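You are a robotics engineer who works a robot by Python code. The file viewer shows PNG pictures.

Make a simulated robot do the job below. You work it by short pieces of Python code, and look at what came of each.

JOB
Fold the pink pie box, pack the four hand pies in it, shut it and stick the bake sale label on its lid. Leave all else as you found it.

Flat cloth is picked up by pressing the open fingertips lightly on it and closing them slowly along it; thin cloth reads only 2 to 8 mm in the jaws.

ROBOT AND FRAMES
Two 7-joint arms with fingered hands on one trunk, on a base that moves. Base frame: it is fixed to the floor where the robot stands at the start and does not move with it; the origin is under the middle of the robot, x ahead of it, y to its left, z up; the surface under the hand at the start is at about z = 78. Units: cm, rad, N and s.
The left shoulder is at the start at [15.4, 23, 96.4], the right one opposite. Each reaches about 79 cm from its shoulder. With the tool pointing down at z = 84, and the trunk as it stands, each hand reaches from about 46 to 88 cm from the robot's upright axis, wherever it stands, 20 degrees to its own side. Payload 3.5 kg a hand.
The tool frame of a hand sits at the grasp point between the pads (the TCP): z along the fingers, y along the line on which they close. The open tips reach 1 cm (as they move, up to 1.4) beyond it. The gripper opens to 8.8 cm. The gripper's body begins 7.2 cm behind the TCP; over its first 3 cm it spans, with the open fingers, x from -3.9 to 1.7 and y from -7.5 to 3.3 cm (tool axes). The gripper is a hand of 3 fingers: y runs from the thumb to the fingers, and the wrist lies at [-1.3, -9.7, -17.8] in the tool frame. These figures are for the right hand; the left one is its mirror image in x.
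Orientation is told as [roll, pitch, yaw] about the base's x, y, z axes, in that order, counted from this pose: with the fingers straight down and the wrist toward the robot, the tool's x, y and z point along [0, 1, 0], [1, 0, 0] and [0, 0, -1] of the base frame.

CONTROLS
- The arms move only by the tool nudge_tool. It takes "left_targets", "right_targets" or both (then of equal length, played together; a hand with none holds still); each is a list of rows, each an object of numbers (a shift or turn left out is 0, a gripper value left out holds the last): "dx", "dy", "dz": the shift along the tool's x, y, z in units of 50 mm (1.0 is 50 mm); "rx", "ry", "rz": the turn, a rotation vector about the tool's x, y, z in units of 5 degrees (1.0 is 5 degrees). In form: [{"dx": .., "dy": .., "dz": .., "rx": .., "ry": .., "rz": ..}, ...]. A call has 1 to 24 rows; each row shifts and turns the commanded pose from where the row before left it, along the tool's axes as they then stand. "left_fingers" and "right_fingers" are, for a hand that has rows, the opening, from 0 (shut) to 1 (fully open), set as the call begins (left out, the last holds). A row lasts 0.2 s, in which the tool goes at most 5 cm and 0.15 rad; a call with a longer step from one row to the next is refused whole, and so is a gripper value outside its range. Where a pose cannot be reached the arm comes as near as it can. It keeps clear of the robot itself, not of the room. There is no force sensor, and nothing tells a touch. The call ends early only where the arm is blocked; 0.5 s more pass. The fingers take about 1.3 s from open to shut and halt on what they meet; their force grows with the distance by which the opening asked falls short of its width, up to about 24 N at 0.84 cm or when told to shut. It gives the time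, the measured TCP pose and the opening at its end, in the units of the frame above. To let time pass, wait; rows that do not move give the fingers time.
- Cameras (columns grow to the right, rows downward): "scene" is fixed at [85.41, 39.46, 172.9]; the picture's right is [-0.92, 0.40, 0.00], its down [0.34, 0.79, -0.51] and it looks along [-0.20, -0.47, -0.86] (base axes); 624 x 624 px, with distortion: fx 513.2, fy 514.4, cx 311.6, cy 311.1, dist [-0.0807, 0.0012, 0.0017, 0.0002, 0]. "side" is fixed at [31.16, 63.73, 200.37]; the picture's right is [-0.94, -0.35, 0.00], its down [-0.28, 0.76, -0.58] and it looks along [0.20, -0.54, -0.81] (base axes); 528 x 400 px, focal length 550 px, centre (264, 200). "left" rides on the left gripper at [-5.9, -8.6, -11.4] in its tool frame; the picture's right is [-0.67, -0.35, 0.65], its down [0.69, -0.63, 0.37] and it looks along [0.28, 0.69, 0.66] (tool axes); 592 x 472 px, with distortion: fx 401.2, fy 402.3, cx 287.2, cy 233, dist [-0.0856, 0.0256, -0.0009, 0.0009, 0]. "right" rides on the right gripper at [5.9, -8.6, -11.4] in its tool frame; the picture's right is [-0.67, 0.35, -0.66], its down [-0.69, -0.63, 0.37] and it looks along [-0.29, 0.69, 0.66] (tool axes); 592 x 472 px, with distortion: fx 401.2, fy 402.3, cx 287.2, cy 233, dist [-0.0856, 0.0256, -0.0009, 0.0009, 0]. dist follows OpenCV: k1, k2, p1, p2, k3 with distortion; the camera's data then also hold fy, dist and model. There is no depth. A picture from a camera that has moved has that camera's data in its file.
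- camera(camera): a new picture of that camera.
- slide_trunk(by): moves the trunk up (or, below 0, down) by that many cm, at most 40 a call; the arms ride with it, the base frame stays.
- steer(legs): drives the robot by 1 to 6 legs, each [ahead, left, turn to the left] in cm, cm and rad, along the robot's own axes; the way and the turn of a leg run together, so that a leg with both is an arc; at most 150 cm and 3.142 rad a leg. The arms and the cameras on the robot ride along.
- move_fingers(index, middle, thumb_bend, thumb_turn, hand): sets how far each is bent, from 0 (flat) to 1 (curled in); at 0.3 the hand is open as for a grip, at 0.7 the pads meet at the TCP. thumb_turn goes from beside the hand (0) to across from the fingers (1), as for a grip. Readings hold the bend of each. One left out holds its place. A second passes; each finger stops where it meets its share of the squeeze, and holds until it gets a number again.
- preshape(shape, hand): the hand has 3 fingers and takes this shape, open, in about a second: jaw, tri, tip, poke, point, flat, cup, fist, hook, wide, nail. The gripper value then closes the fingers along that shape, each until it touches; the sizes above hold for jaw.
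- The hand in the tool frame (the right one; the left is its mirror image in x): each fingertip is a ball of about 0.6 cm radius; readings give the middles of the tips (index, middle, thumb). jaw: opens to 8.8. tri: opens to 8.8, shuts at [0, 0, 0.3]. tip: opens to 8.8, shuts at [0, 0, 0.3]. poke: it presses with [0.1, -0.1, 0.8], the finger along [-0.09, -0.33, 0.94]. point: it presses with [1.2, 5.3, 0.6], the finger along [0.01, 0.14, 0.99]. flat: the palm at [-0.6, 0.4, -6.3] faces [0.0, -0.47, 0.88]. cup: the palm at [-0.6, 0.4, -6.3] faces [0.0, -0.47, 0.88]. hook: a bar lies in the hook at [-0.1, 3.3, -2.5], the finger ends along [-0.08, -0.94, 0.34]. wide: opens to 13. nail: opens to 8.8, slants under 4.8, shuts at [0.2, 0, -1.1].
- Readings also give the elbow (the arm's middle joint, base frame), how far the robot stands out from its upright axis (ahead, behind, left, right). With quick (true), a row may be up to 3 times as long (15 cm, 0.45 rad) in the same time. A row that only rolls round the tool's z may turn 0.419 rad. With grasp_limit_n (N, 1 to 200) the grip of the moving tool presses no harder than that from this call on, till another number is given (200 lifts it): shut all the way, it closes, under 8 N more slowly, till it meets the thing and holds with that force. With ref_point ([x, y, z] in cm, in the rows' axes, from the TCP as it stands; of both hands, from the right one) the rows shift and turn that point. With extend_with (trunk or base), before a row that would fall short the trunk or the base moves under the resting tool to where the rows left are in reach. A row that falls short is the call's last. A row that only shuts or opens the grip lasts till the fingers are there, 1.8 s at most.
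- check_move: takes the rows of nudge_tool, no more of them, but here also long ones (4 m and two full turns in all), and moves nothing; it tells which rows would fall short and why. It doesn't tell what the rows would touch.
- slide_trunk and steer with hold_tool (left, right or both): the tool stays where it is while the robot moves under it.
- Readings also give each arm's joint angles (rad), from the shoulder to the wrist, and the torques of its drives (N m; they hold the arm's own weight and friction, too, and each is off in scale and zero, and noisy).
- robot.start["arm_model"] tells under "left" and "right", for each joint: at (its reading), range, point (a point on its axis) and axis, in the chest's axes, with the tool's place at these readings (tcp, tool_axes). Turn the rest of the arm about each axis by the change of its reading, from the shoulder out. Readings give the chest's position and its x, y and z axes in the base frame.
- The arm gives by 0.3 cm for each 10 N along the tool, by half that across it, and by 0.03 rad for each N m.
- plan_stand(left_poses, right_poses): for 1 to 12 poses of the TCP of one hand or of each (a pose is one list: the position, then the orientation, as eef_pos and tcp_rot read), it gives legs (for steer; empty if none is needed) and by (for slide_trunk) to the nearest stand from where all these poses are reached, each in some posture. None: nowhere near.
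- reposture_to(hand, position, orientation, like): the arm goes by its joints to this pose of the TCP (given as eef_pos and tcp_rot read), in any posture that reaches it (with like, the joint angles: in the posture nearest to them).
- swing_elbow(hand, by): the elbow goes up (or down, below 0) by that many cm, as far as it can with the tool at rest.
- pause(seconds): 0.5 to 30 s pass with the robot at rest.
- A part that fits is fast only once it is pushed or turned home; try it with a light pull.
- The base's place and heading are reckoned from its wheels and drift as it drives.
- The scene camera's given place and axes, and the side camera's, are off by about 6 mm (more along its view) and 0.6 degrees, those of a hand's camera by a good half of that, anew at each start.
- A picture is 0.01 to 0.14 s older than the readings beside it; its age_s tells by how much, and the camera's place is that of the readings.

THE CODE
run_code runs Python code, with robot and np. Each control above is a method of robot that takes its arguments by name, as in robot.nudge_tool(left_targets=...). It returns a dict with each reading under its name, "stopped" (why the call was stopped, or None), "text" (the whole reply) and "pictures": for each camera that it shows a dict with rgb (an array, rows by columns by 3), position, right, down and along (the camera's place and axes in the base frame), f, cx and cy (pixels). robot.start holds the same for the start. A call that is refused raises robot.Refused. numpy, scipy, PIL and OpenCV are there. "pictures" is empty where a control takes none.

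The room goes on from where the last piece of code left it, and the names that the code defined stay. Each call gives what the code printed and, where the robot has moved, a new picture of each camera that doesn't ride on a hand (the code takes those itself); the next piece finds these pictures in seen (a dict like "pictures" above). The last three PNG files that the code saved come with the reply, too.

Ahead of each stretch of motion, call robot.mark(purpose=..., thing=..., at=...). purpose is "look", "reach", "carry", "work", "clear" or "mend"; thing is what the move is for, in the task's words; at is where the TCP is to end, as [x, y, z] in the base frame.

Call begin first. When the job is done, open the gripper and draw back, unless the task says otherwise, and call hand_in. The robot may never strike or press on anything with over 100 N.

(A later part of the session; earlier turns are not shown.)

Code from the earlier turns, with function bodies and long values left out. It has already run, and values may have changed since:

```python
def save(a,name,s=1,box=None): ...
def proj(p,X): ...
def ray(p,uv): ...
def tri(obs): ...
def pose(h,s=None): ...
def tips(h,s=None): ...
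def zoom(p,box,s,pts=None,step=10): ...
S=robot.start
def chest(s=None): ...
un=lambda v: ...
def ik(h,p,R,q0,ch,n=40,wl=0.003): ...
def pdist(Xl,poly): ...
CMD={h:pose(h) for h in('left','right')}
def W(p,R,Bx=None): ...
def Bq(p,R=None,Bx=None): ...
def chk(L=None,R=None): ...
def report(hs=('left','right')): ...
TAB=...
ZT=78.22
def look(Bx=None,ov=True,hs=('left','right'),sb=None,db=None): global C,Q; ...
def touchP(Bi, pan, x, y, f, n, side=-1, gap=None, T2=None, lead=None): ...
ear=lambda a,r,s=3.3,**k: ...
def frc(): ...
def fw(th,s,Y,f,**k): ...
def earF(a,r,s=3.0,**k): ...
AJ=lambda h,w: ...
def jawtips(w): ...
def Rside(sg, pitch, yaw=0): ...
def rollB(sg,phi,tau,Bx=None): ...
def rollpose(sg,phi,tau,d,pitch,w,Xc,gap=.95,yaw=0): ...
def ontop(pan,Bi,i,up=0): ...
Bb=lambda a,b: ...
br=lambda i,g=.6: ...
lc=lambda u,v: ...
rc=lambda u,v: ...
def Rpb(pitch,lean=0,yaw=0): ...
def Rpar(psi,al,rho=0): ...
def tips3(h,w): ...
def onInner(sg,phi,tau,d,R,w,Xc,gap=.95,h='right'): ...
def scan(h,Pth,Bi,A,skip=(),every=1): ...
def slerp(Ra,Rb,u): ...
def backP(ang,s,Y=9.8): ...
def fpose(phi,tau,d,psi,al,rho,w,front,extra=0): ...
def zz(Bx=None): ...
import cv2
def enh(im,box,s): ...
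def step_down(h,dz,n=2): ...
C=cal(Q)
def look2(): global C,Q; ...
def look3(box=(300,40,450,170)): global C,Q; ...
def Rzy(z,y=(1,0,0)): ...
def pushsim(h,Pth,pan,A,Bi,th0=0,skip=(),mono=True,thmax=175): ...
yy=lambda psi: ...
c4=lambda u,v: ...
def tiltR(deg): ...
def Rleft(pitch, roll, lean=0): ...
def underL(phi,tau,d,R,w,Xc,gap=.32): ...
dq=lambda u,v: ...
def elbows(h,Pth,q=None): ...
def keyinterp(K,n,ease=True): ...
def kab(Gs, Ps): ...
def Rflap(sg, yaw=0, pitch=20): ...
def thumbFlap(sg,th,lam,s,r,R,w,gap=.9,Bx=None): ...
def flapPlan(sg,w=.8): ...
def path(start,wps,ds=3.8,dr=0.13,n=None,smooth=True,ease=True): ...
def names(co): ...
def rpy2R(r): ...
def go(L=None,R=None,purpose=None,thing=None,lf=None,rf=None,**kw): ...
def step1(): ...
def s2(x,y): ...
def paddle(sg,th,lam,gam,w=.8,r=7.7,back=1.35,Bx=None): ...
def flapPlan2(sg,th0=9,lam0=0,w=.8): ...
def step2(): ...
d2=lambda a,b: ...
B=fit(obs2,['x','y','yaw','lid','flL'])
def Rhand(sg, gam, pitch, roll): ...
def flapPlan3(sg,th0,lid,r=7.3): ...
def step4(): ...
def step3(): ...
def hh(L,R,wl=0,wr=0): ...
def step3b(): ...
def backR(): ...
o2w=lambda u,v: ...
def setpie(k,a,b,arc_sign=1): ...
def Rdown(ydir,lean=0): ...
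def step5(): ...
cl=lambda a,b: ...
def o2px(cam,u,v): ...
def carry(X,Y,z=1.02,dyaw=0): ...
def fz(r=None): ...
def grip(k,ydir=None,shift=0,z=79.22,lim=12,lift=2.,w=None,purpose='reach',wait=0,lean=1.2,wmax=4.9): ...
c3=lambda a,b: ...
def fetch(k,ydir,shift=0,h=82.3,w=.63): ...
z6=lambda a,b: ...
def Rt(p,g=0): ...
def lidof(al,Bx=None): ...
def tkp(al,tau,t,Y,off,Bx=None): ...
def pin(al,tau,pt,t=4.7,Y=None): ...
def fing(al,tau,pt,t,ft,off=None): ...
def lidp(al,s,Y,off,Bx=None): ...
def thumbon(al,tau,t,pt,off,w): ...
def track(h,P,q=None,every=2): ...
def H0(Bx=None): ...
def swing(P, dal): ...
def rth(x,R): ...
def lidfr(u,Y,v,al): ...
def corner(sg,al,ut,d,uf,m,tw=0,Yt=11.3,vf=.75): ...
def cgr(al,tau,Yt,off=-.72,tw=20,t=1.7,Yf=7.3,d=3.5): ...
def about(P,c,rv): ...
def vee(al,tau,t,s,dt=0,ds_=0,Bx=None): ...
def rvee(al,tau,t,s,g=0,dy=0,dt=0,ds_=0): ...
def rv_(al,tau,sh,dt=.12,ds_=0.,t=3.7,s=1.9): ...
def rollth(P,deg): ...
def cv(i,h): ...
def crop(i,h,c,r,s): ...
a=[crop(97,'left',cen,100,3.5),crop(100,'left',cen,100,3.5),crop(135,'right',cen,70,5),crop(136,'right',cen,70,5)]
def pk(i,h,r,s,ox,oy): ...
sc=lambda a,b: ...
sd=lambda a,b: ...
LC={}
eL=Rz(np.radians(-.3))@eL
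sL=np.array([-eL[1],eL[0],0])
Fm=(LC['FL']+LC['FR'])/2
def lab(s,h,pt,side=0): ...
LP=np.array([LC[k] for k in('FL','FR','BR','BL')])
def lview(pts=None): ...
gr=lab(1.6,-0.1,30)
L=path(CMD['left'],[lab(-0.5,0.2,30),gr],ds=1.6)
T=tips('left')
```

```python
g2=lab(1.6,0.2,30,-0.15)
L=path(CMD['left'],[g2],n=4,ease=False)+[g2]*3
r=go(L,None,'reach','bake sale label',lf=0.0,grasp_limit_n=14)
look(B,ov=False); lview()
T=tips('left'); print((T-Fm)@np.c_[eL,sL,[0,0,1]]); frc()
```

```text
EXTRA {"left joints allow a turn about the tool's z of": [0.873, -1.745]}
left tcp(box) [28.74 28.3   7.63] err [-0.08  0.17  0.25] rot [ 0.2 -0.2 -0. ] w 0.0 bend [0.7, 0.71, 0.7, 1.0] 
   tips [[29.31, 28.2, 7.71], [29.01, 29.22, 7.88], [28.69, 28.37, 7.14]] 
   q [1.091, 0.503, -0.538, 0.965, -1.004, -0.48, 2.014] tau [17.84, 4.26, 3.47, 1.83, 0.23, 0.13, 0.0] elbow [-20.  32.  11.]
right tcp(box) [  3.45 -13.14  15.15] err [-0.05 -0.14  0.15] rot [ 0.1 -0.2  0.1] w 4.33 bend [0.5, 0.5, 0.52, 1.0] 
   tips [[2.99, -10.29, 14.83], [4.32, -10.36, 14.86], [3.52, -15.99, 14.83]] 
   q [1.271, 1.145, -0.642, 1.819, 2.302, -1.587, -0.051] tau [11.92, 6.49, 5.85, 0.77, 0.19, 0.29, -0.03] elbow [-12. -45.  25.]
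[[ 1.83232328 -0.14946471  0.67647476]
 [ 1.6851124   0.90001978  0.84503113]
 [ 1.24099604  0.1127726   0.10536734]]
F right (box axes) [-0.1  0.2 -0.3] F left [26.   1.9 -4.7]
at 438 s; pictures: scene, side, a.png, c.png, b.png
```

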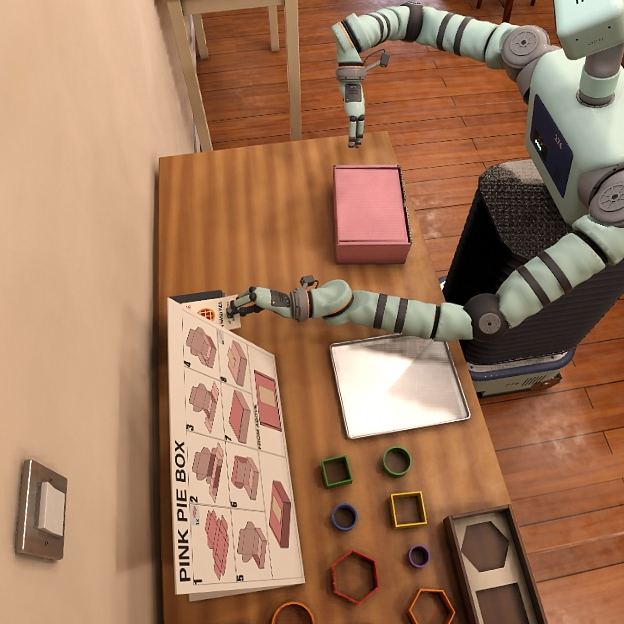

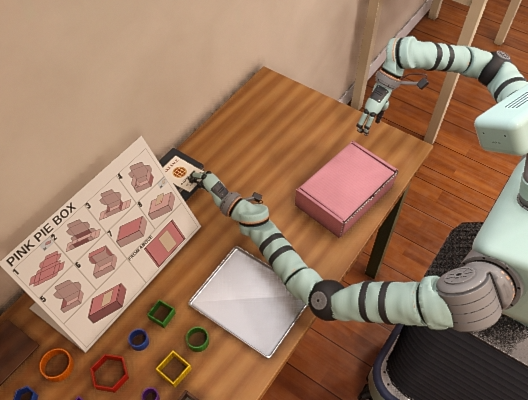

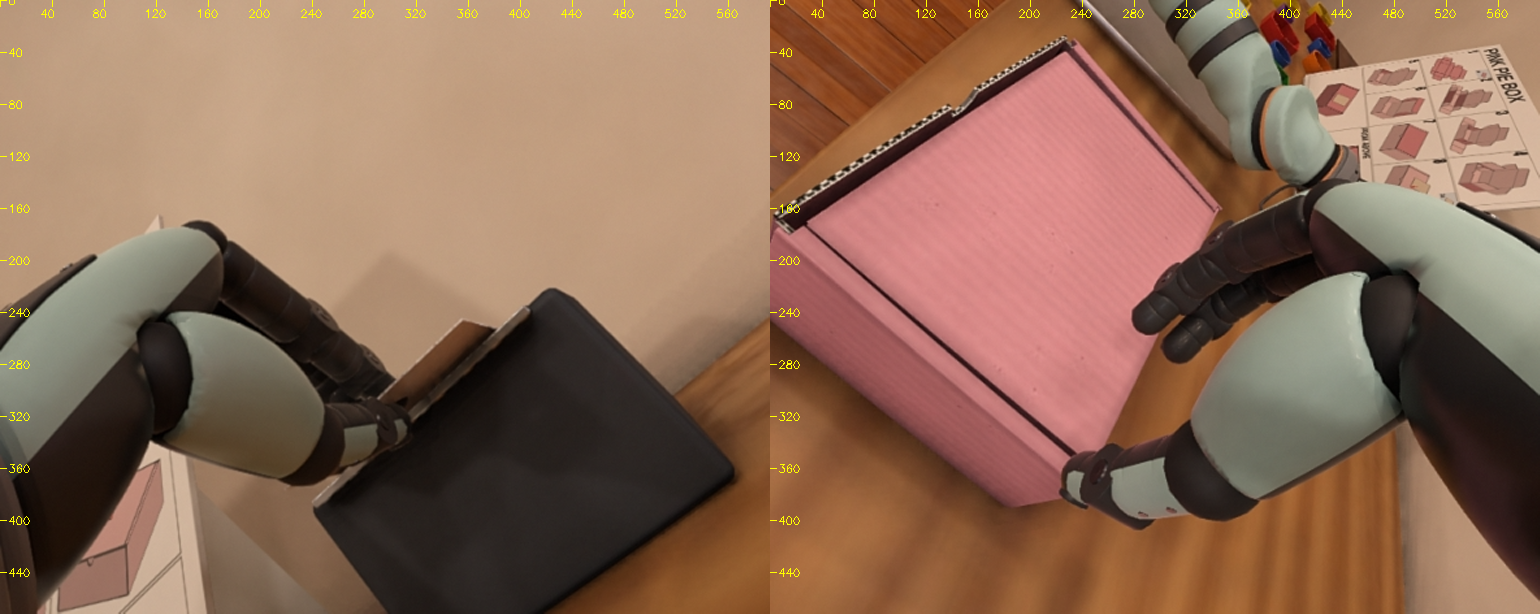

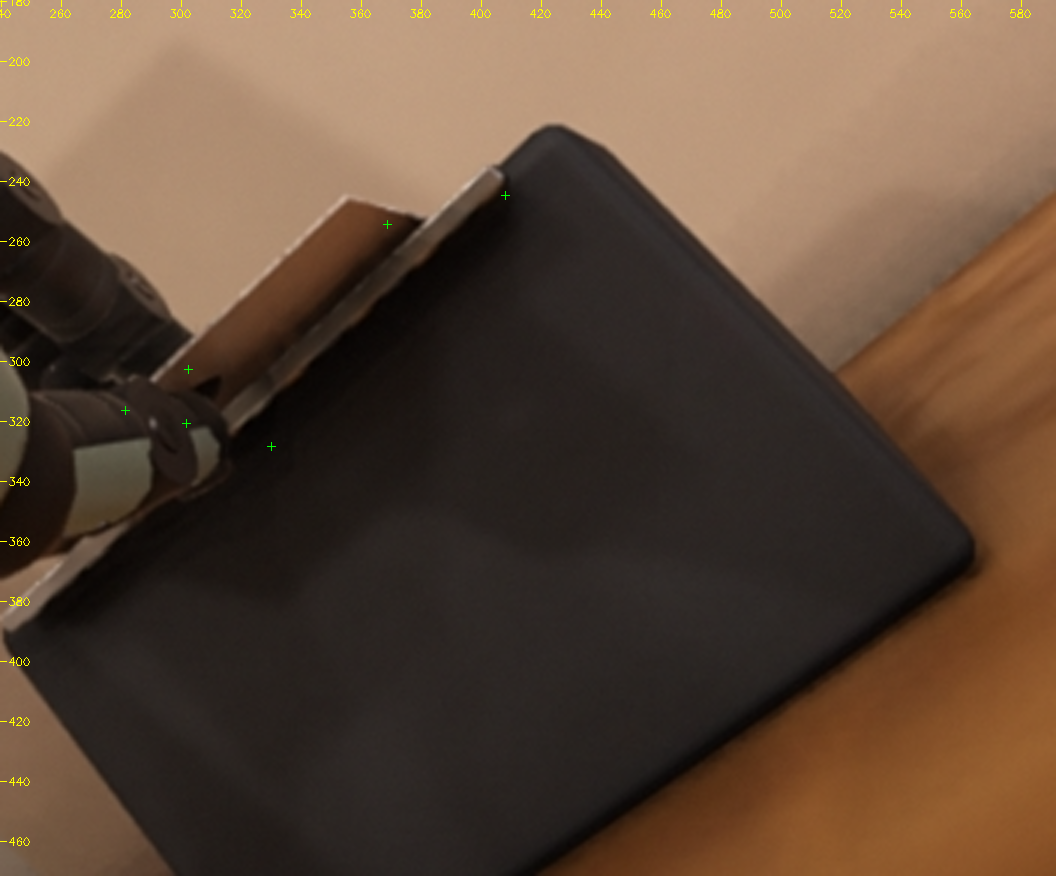

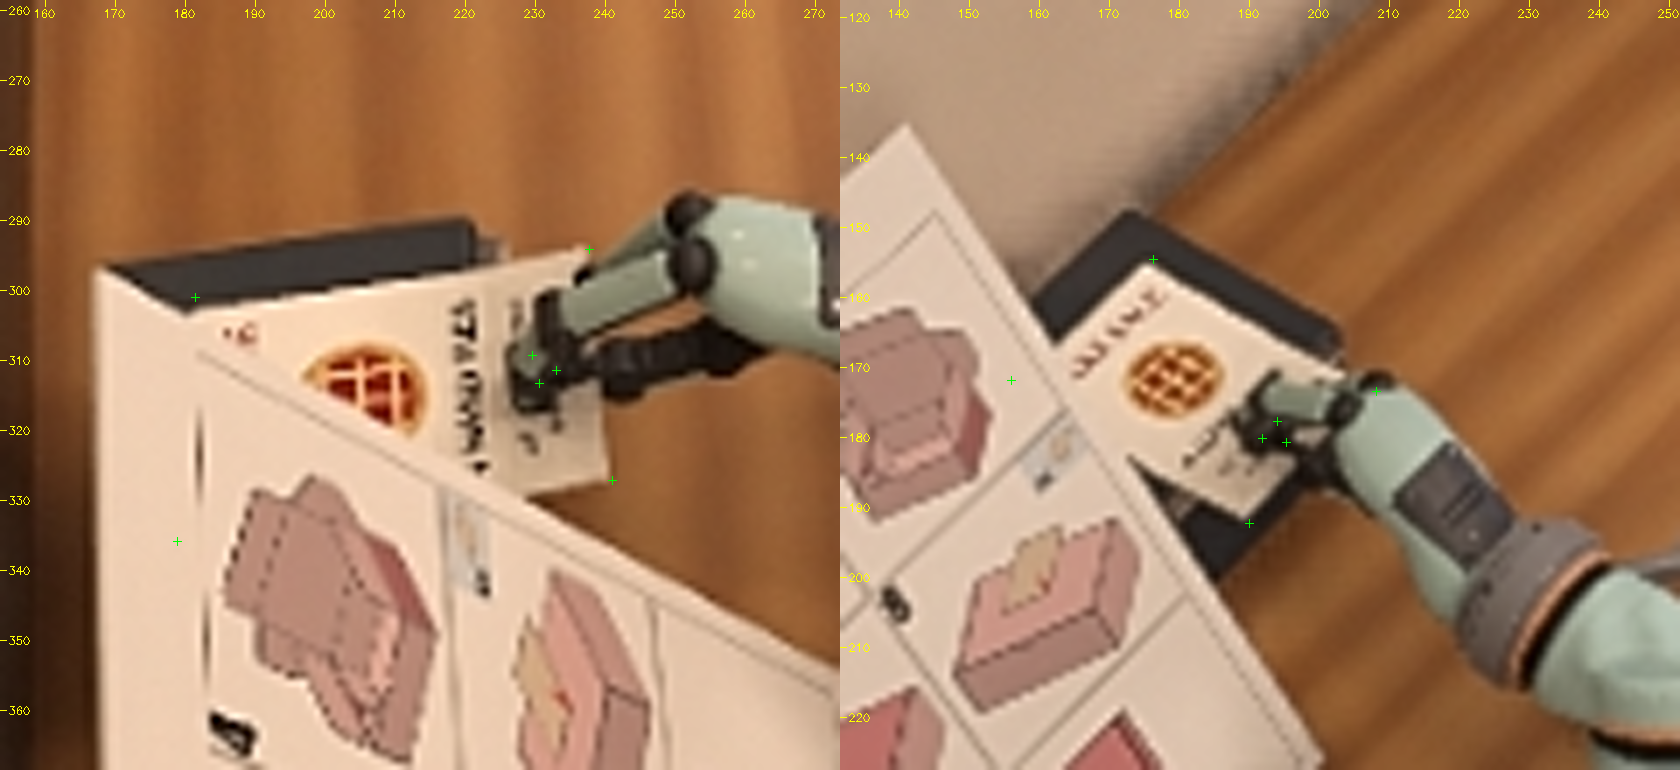

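```python
L=path(CMD['left'],[lab(1.9,1.5,31,-.15),lab(2.6,3.6,33,-.15)],ds=0.55)
print(len(L))
r=go(L,None,'work','bake sale label')
look(B,ov=False); lview()
T=tips('left'); print((T-Fm)@np.c_[eL,sL,[0,0,1]]); frc()
```

```text
8
EXTRA {"left joints allow a turn about the tool's z of": [1.571, -1.571]}
left tcp(box) [29.72 28.75 10.96] err [-0.1   0.48  0.17] rot [ 0.3 -0.1 -0.1] w 0.0 bend [0.71, 0.7, 0.71, 1.0] 
   tips [[30.07, 27.98, 10.9], [30.08, 29.66, 11.21], [29.66, 28.74, 10.45]] 
   q [1.161, 0.562, -0.578, 1.011, -0.62, -0.49, 1.716] tau [22.52, 5.49, 6.01, 1.97, 0.0, 0.04, 0.06] elbow [-19.  33.  13.]
right tcp(box) [  3.45 -13.14  15.16] err [-0.05 -0.14  0.16] rot [ 0.  -0.2  0.2] w 4.33 bend [0.5, 0.5, 0.52, 1.0] 
   tips [[2.99, -10.29, 14.84], [4.32, -10.36, 14.86], [3.52, -15.99, 14.85]] 
   q [1.271, 1.145, -0.642, 1.819, 2.302, -1.587, -0.051] tau [11.83, 6.18, 5.86, 0.62, 0.18, 0.27, -0.04] elbow [-12. -45.  25.]
[[ 2.55293303 -0.47301819  3.86862877]
 [ 2.80114051  1.18498968  4.18279901]
 [ 2.25342602  0.32974325  3.42414073]]
F right (box axes) [ 0.   0.2 -0.5] F left [37.7  2.4 -1.3]
at 440 s; pictures: scene, side, a.png, c.png, b.png
```

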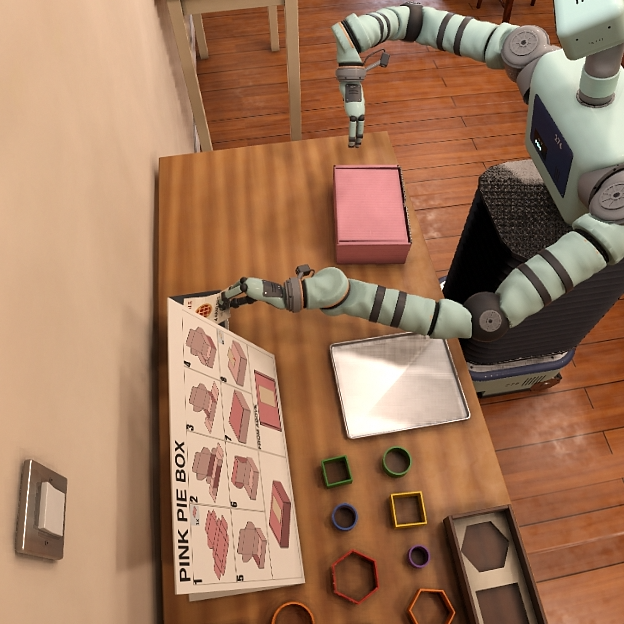

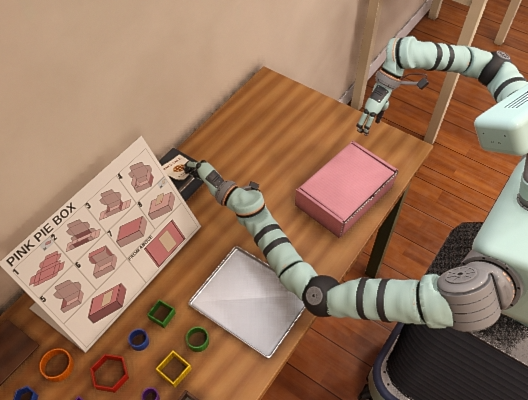

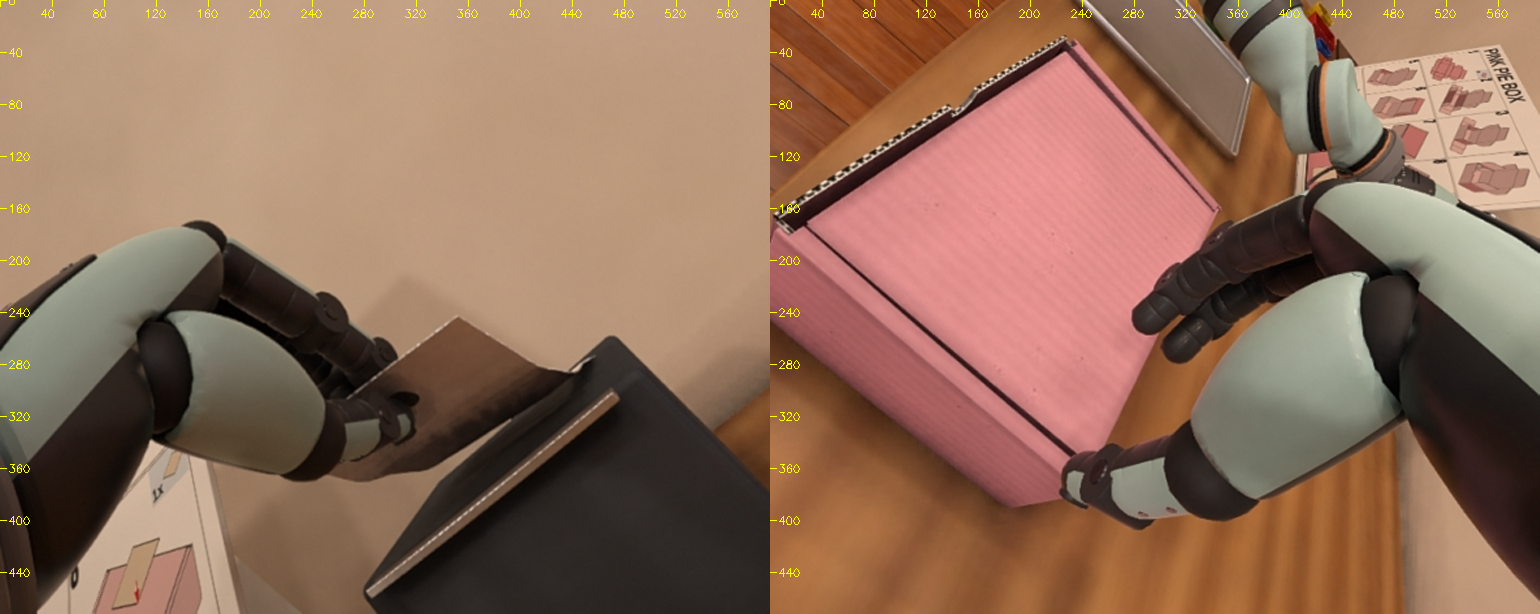

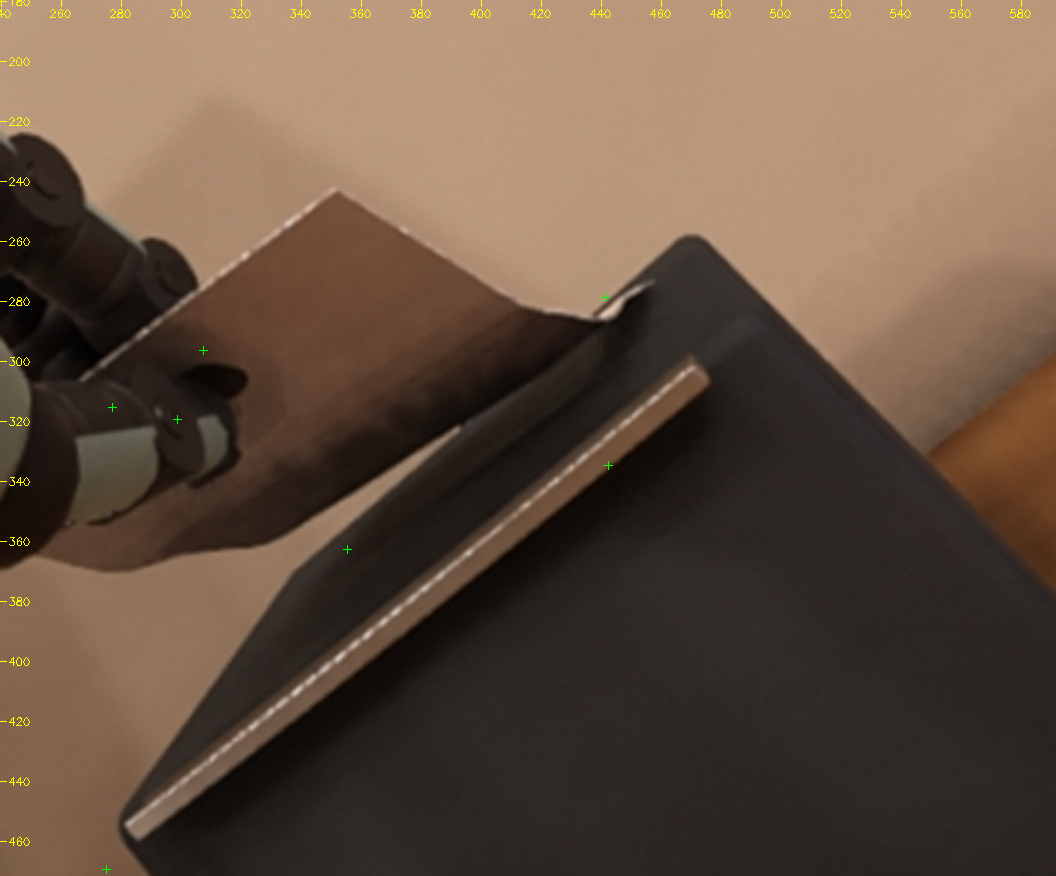

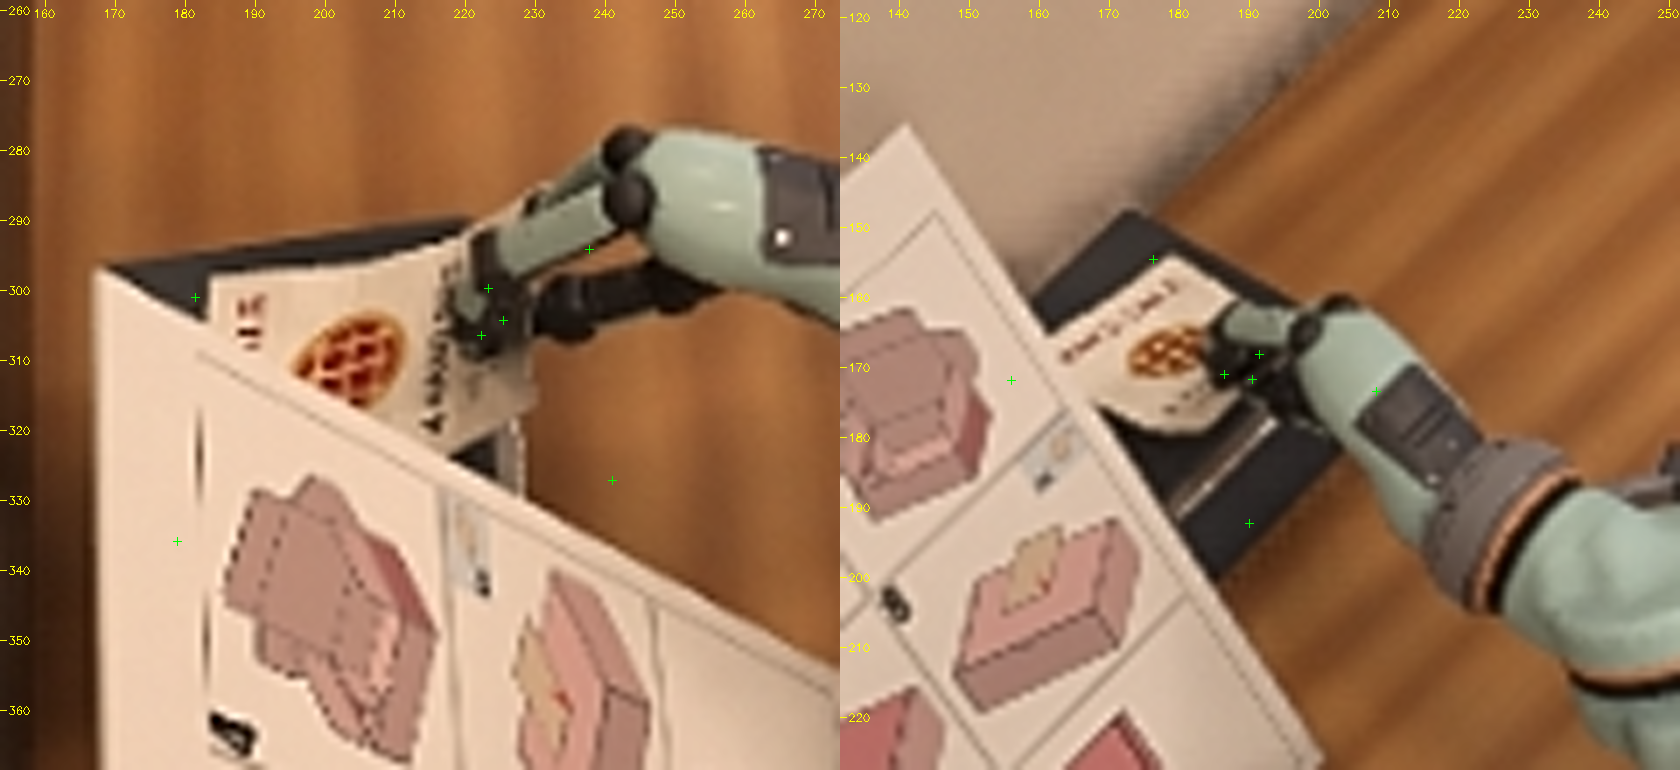

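```python
L=path(CMD['left'],[lab(2.7,6.5,33,-.3),lab(0.5,10,32,-2),W([16,18,18.5],Rt(31))],ds=1.5)
print(len(L))
r=go(L,None,'carry','bake sale label')
look(B,ov=False)
def lview2(c=None,pts=None,lb=(240,180,592,472)):
    P=tips('left') if pts is None else np.r_[pts,tips('left')]
    c=pose('left')[0]+pose('left')[1][:,2]*4 if c is None else c
    a=zoom(C['left'],lb,3,pts=P,step=20)
    save(a,'c.png')
    u=proj(C['scene'],c)[0].astype(int); v=proj(C['side'],c)[0].astype(int)
    a=zoom(C['scene'],(u[0]-55,u[1]-55,u[0]+65,u[1]+55),7,pts=P); b=zoom(C['side'],(v[0]-55,v[1]-55,v[0]+65,v[1]+55),7,pts=P)
    save(np.hstack([a,b]),'b.png'); print('origins',u-55,v-55)
lview2()
```

```text
16
EXTRA {"left joints allow a turn about the tool's z of": [5.236, -1.745]}
left tcp(box) [15.69 18.36 18.62] err [-0.31  0.36  0.12] rot [ 0.3 -0.1 -0.2] w 0.0 bend [0.7, 0.71, 0.71, 1.0] 
   tips [[16.09, 17.88, 18.57], [16.05, 19.26, 18.85], [15.58, 18.22, 18.1]] 
   q [0.962, 0.754, -0.599, 1.902, -0.072, -1.011, 1.466] tau [17.26, 5.51, 7.45, 1.72, -0.13, 0.02, 0.06] elbow [-25.  39.  11.]
right tcp(box) [  3.59 -13.17  15.19] err [ 0.09 -0.17  0.19] rot [ 0.  -0.2  0.2] w 4.33 bend [0.5, 0.5, 0.52, 1.0] 
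   tips [[3.12, -10.32, 14.87], [4.45, -10.39, 14.89], [3.66, -16.02, 14.88]] 
   q [1.271, 1.145, -0.642, 1.817, 2.302, -1.588, -0.051] tau [11.77, 6.36, 5.94, 0.68, 0.19, 0.28, -0.02] elbow [-12. -45.  25.]
origins [225 185] [191 100]
at 444 s; pictures: scene, side, a.png, c.png, b.png
```

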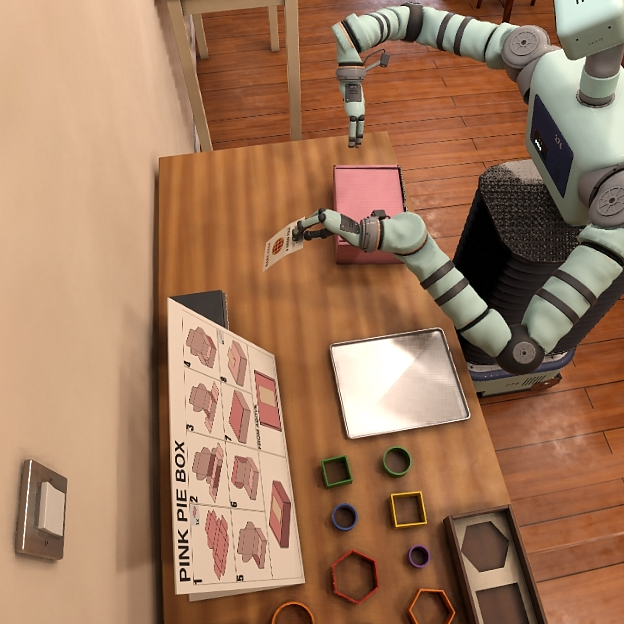

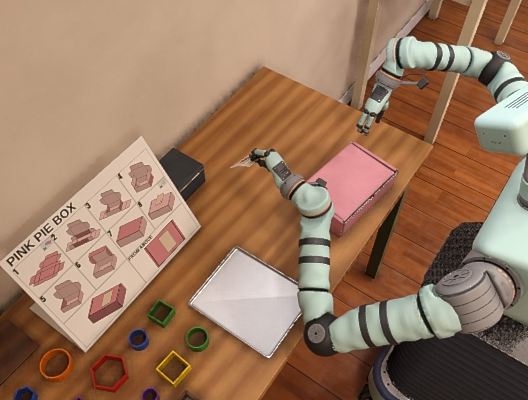

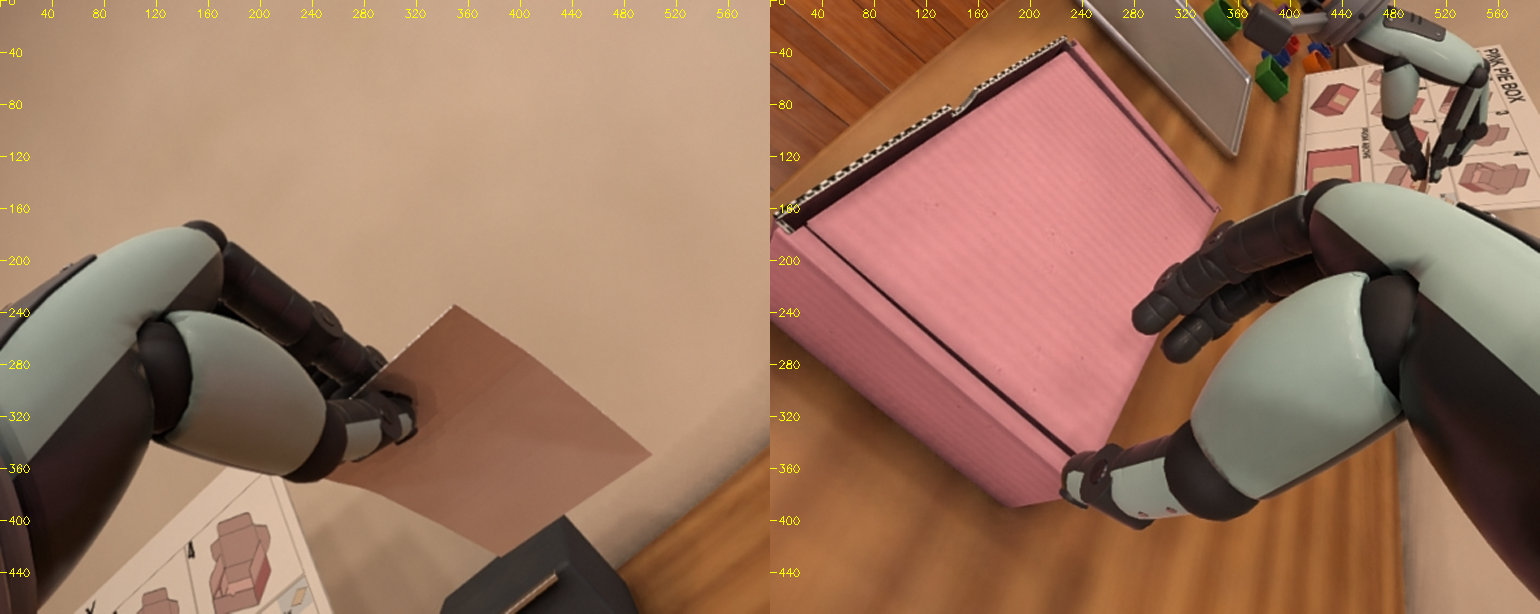

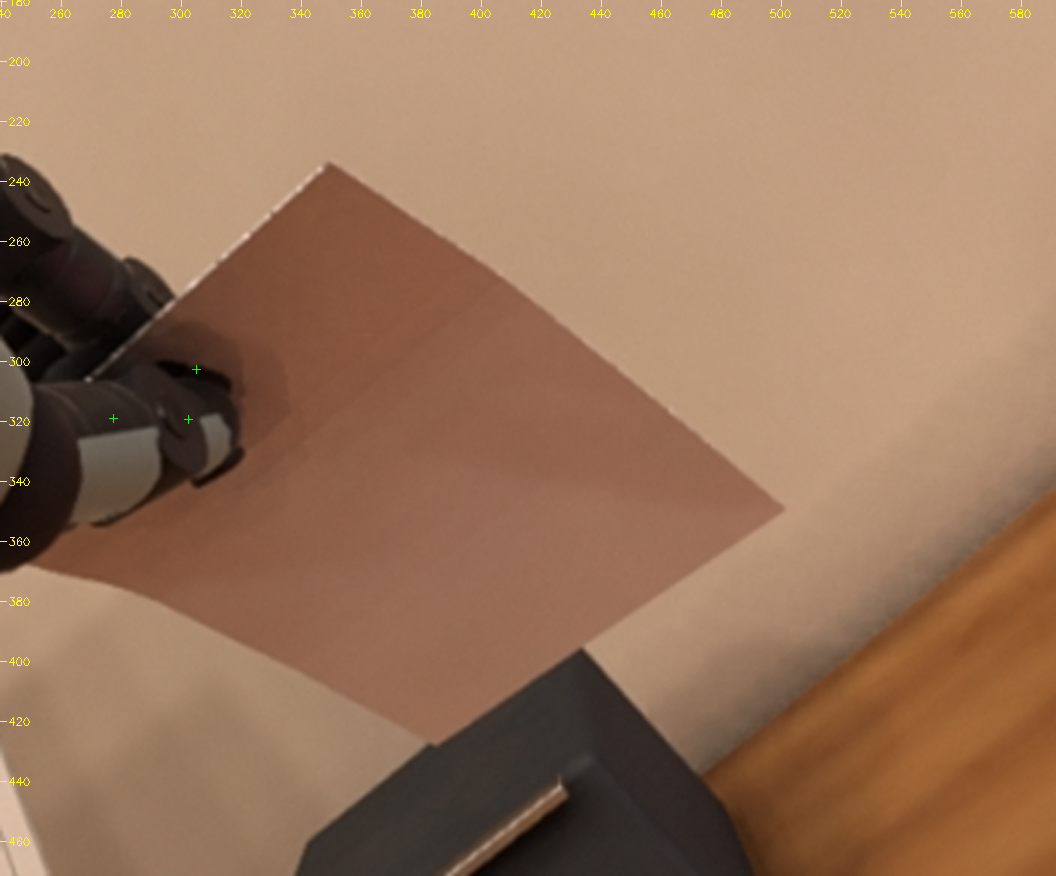

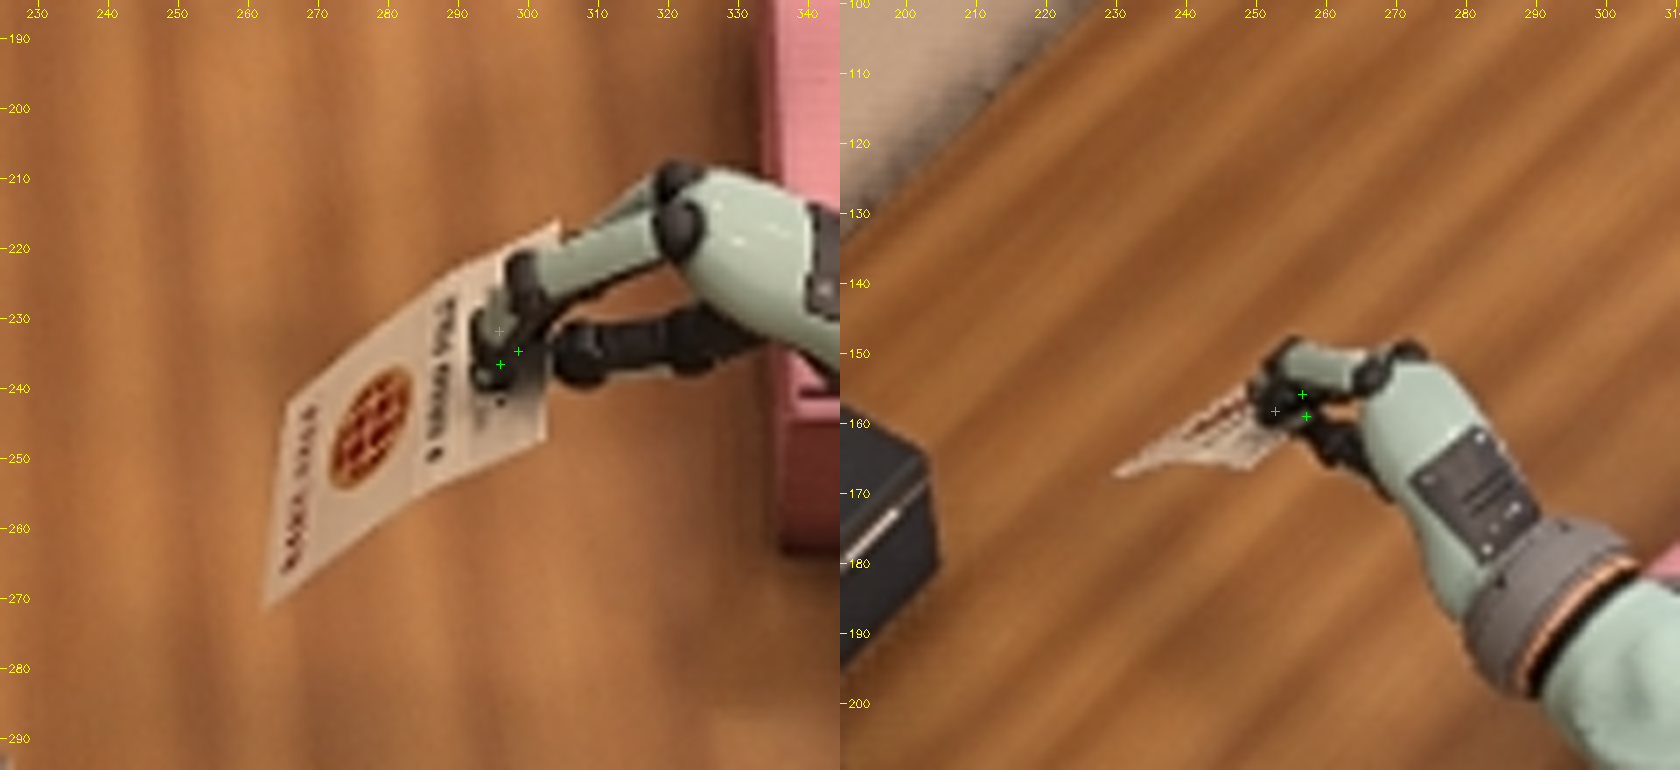

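```python
zs=lambda x,y,o,s:(o[0]+(x+.5)/s-.5,o[1]+(y+.5)/s-.5)
obs={'FR':dict(scene=zs(558,220,(225,185),7),left=zs(328,162,(240,180),3)),
'FL':dict(scene=zs(545,438,(225,185),7),side=zs(1249-840,468,(191,100),7)),
'BR':dict(scene=zs(288,402,(225,185),7),left=zs(786,509,(240,180),3)),
'BL':dict(scene=zs(263,610,(225,185),7),left=zs(437,746,(240,180),3),side=zs(1113-840,475,(191,100),7)),
'kR':dict(scene=zs(458,268,(225,185),7),left=zs(500,277,(240,180),3)),
'kL':dict(scene=zs(418,497,(225,185),7),left=zs(135,593,(240,180),3))}
```

```text
at 444 s; pictures: none, as the robot has not moved
```

```python
HL={}
p0,R0=pose('left')
for k,o in obs.items():
    X,e=tri([(C[c],np.array(uv)) for c,uv in o.items()]); HL[k]=X
    print(k,'box',Bq(X).round(2),'rel tcp',(Bq(X)-Bq(p0)).round(2),'tool',((X-p0)@R0).round(2),e)
d=lambda a,b:np.linalg.norm(HL[a]-HL[b]).round(2)
print(d('FL','FR'),d('BL','BR'),d('kL','kR'),d('FR','kR'),d('kR','BR'),d('FL','kL'),d('kL','BL'))
for a,b in(('FL','FR'),('kL','kR'),('BL','BR')):
    v=un(Bq(HL[a])-Bq(HL[b])); print(a,b,v.round(3))
for a,b in(('kR','FR'),('kL','FL'),('BR','kR'),('BL','kL')):
    v=un(Bq(HL[a])-Bq(HL[b])); print(a,b,v.round(3),np.degrees(np.arcsin(v[2])).round(1),np.degrees(np.arctan2(v[1],v[0])).round(1))
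```

```text
FR box [14.51 14.41 19.04] rel tcp [-1.18 -3.96  0.42] tool [-3.96 -0.22 -1.23] [array([-0. , -0.1]), array([-0. ,  0.5])]
FL box [14.84 21.81 18.97] rel tcp [-0.85  3.44  0.35] tool [ 3.44 -0.16 -0.91] [array([-0., -0.]), array([-0.,  0.])]
BR box [22.52 14.25 10.99] rel tcp [ 6.83 -4.11 -7.63] tool [-4.13 -3.02  9.78] [array([-0. , -0.1]), array([-0.1,  0.5])]
BL box [22.76 21.58 11.33] rel tcp [ 7.07  3.22 -7.29] tool [ 3.21 -2.65  9.81] [array([ 0.6, -1.2]), array([ 1.8, -2. ]), array([-1.1,  0.9])]
kR box [17.32 14.26 16.83] rel tcp [ 1.63 -4.1  -1.79] tool [-4.11 -0.67  2.31] [array([0. , 0.1]), array([ 0.1, -0.6])]
kL box [18.28 22.06 16.87] rel tcp [ 2.59  3.7  -1.75] tool [ 3.7  -0.19  3.12] [array([-0.1, -0.3]), array([-0.4,  1.3])]
7.41 7.35 7.86 3.58 7.83 4.04 7.14
FL FR [ 0.044  0.999 -0.009]
kL kR [0.123 0.992 0.005]
BL BR [0.033 0.998 0.047]
kR FR [ 0.786 -0.041 -0.617] -38.1 -3.0
kL FL [ 0.853  0.063 -0.519] -31.2 4.2
BR kR [ 0.665 -0.001 -0.747] -48.3 -0.1
BL kL [ 0.627 -0.067 -0.776] -50.9 -6.1
at 444 s; pictures: none, as the robot has not moved
```

```python
def enh(p,box,s,lo=None,hi=None,sig=0.8):
    a=p['rgb'][box[1]:box[3],box[0]:box[2]].astype(np.float32).mean(2)
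    a=cv2.GaussianBlur(a,(0,0),sig)
    a=a-cv2.GaussianBlur(a,(0,0),6)
    a=np.clip(128+a*40,0,255).astype(np.uint8)
    return cv2.cvtColor(cv2.resize(a,None,fx=s,fy=s,interpolation=cv2.INTER_CUBIC),cv2.COLOR_GRAY2RGB)
ims=[robot.camera(camera='left')['pictures']['left']['rgb'].astype(np.float32) for _ in range(4)]
pp=dict(C['left']); pp['rgb']=np.mean(ims,0)
save(enh(pp,(240,210,520,440),4),'a.png')
save(zoom(C['right'],(440,20,592,170),6,pts=np.r_[tips('left'),np.array(list(HL.values()))]),'b.png')
```

```text
at 444 s; pictures: a.png, b.png
```

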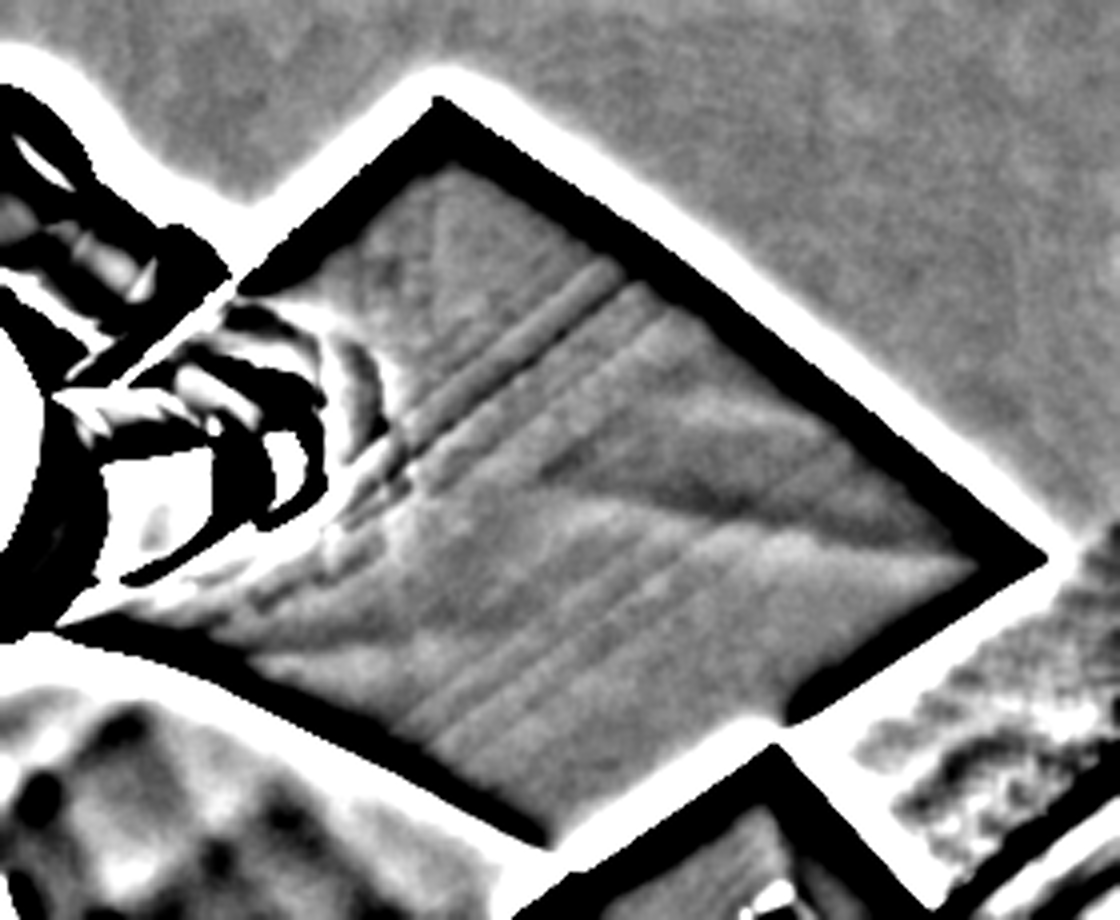

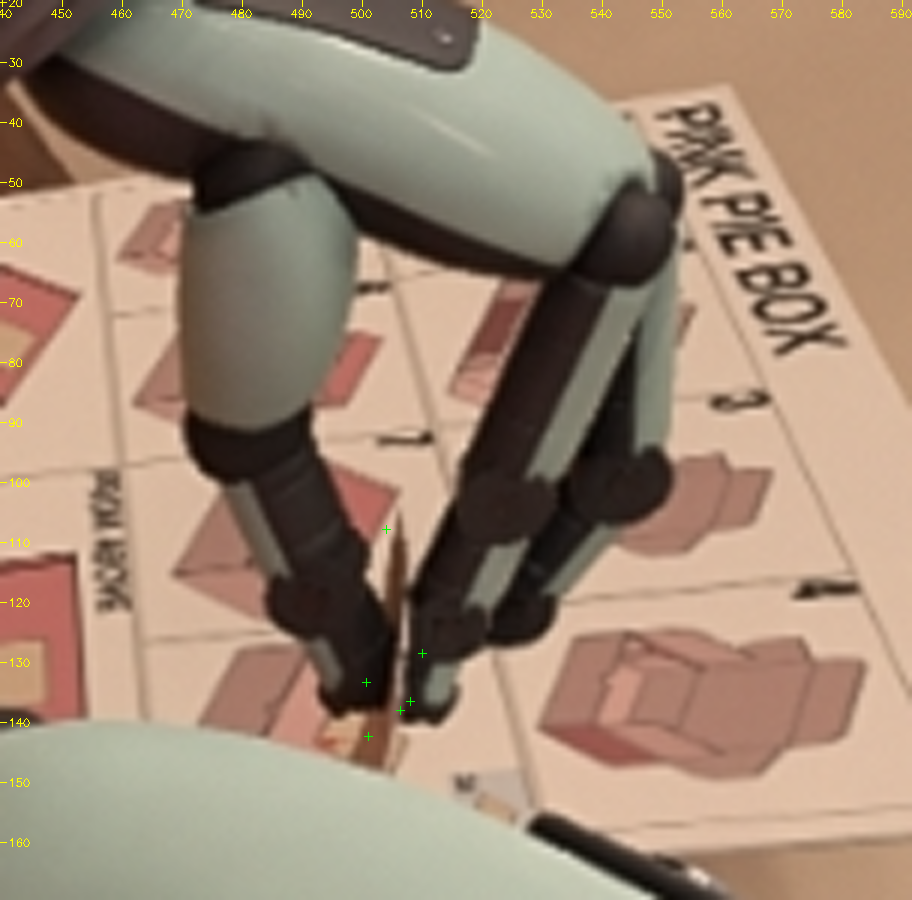

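```python
p0,R0=pose('left')
TH=[]
for x,y in[(345,715),(320,700),(305,645),(280,628),(267,600),(222,490),(195,470),(185,435),(178,320),(192,200)]:
    uv=np.array(zs(x,y,(440,20),6)); d=ray(C['right'],uv)[0]; o=C['right']['position']
    t=((p0+R0[:,0]*(-0.1-0.03*0)-o)@R0[:,0])/(d@R0[:,0]); X=o+t*d
    TH.append((X-p0)@R0)
TH=np.array(TH); print(TH.round(2))
for pt in(31,36,40,45):
    q=TH@Rt(pt).T; print(pt,q[:,[0,2]].round(1).tolist())
print((tips('left')-p0)@R0)
```

```text
[[-0.1  -0.78  0.77]
 [-0.1  -1.18  0.48]
 [-0.1  -1.45 -0.51]
 [-0.1  -1.84 -0.83]
 [-0.1  -2.06 -1.33]
 [-0.1  -2.79 -3.24]
 [-0.1  -3.19 -3.6 ]
 [-0.1  -3.35 -4.18]
 [-0.1  -3.48 -6.01]
 [-0.1  -3.3  -7.8 ]]
31 [[0.3, -1.1], [-0.2, -1.3], [-1.2, -1.0], [-1.7, -1.2], [-2.2, -1.1], [-4.2, -0.7], [-4.7, -0.9], [-5.3, -0.7], [-6.9, 0.1], [-8.4, 1.2]]
36 [[0.2, -1.1], [-0.3, -1.2], [-1.3, -0.9], [-1.8, -1.0], [-2.3, -0.9], [-4.3, -0.3], [-4.8, -0.5], [-5.4, -0.3], [-6.9, 0.7], [-8.2, 1.9]]
40 [[0.1, -1.1], [-0.4, -1.2], [-1.3, -0.8], [-1.8, -0.9], [-2.3, -0.7], [-4.3, -0.1], [-4.8, -0.1], [-5.4, 0.1], [-6.8, 1.2], [-8.1, 2.5]]
45 [[-0.0, -1.1], [-0.5, -1.2], [-1.4, -0.7], [-1.9, -0.7], [-2.4, -0.5], [-4.3, 0.3], [-4.8, 0.3], [-5.3, 0.6], [-6.7, 1.8], [-7.8, 3.2]]
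[[-0.48  0.16  0.37]
 [ 0.9   0.38  0.19]
 [-0.15 -0.5   0.17]]
at 444 s; pictures: none, as the robot has not moved
```

```python
def LT(x,y,z,pt,g=-1.0): return W([x,y,z],Rt(pt,g))
off=np.array([-.25,.35,.13])
def LM(x,y,z,pt=31,g=-1.0): return LT(x-off[0],y-off[1],z-off[2],pt,g)
hov=LM(-1.35,-1.5,15.6)
L=path(CMD['left'],[LT(6,6,18.2,31),hov],ds=2.2)
L2=path(hov,[LM(-1.4,-1.5,14.5),LM(-2.6,-1.5,12.8),LM(-3.4,-1.5,11.3),LM(-4.0,-1.5,10,32),LM(-4.3,-1.5,8.65,33)],ds=.8)
print(len(L),len(L2)); chk(L+L2)
track('left',L+L2,every=3)
print(hh(L+L2,[CMD['right']]))
print(Rt(31,-1).round(3))
```

```text
14 11
every row is in reach
left fingertips at the last pose, as now bent (base frame): [[37.7, -29.0, 86.9], [38.2, -27.8, 87.2], [37.4, -28.5, 86.5]]
   0 [15.2 17.  18.5] e 0.0 [ 1.   0.7 -0.6  1.9 -0.1 -1.   1.5] elbow [-24.  38.  10.]
   3 [11.4 12.3 18.4] e 0.0 [ 0.9  0.6 -0.6  2.  -0.1 -1.2  1.4] elbow [-24.  35.   8.]
   6 [ 7.4  7.6 18.3] e 0.0 [ 0.9  0.5 -0.7  2.1 -0.1 -1.4  1.4] elbow [-24.  31.   5.]
   9 [ 3.4  3.1 17.6] e 0.0 [ 0.9  0.3 -0.8  2.2 -0.2 -1.6  1.4] elbow [-25.  27.   3.]
   12 [-0.5 -1.2 15.8] e 0.0 [ 0.8  0.2 -0.9  2.2 -0.4 -1.7  1.4] elbow [-27.  23.   1.]
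   15 [-1.2 -1.9 14.2] e 0.0 [ 0.8  0.2 -1.   2.2 -0.4 -1.6  1.5] elbow [-27.  23.   1.]
   18 [-2.5 -1.8 12.4] e 0.0 [ 0.7  0.2 -1.   2.2 -0.5 -1.6  1.5] elbow [-29.  24.   0.]
   21 [-3.6 -1.9 10.3] e 0.0 [ 0.7  0.2 -1.1  2.2 -0.5 -1.6  1.5] elbow [-30.  24.  -1.]
   24 [-4.  -1.8  8.5] e 0.0 [ 0.7  0.2 -1.1  2.1 -0.6 -1.6  1.6] elbow [-31.  25.  -1.]
[18.5, 17.3, 16.1, 15.1, 14.2, 13.6, 13.2, 13.1, 12.0, 10.7, 9.5, 8.5, 7.5, 7.2, 7.2, 7.4, 7.7, 8.1, 8.5, 8.9, 9.3, 9.7, 10.1, 10.5, 10.7]
[[-0.015  0.515  0.857]
 [ 1.     0.     0.017]
 [ 0.009  0.857 -0.515]]
at 444 s; pictures: scene, side
```

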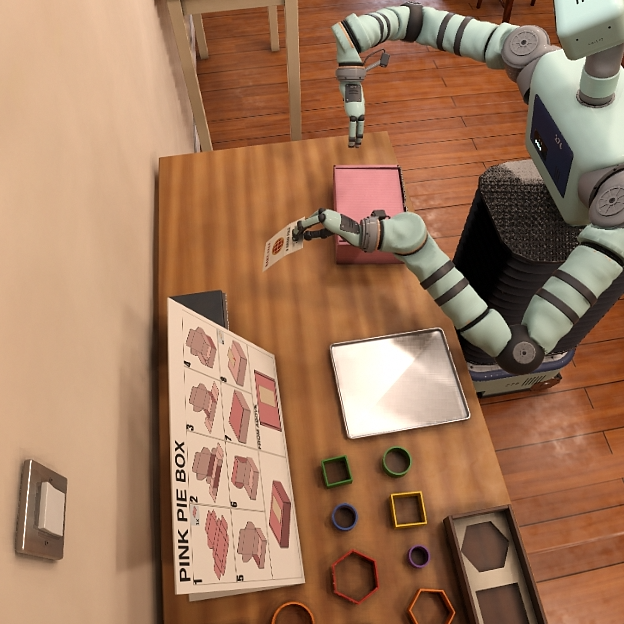

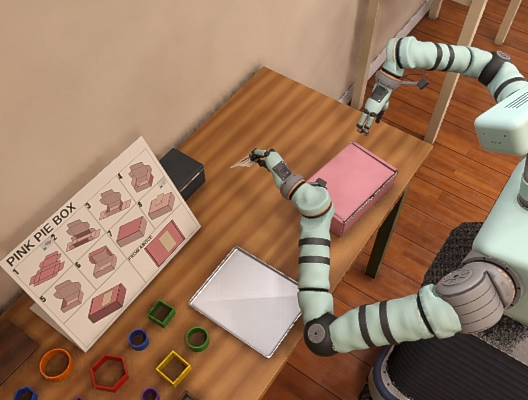

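```python
print(np.array(TAB).round(1), [Bq(np.r_[t,ZT]).round(1).tolist() for t in np.array(TAB)[:,:2]])
def armclear(h,P):
    q=np.array(S[h+'_joint angles']); o=[]
    for pw,Rw in P:
        q,e1,_,pts=ik(h,pw,Rw,q,chest())
        X=np.array([pts[3]*(1-t)+pts[5]*t for t in np.linspace(0,1,8)])
        Xl=np.c_[X[:,:2],np.maximum(X[:,2]-ZT,0)-.1]
        o.append(round(float(pdist(Xl,TAB).min()),1))
    return o
print(armclear('left',L+L2))
```

```text
[[ 22.3 -55.7]
 [ 81.8 -71.1]
 [117.   64.3]
 [ 57.5  79.8]] [[-7.5, -32.5, -0.2], [53.3, -23.3, -0.2], [32.3, 115.0, -0.2], [-28.5, 105.8, -0.2]]
[12.1, 11.5, 10.9, 10.3, 9.7, 9.3, 9.0, 8.8, 8.8, 9.0, 9.4, 10.0, 10.6, 11.0, 11.1, 11.4, 11.7, 12.1, 12.5, 12.9, 13.2, 13.6, 13.9, 14.1, 14.2]
at 444 s; pictures: none, as the robot has not moved
```

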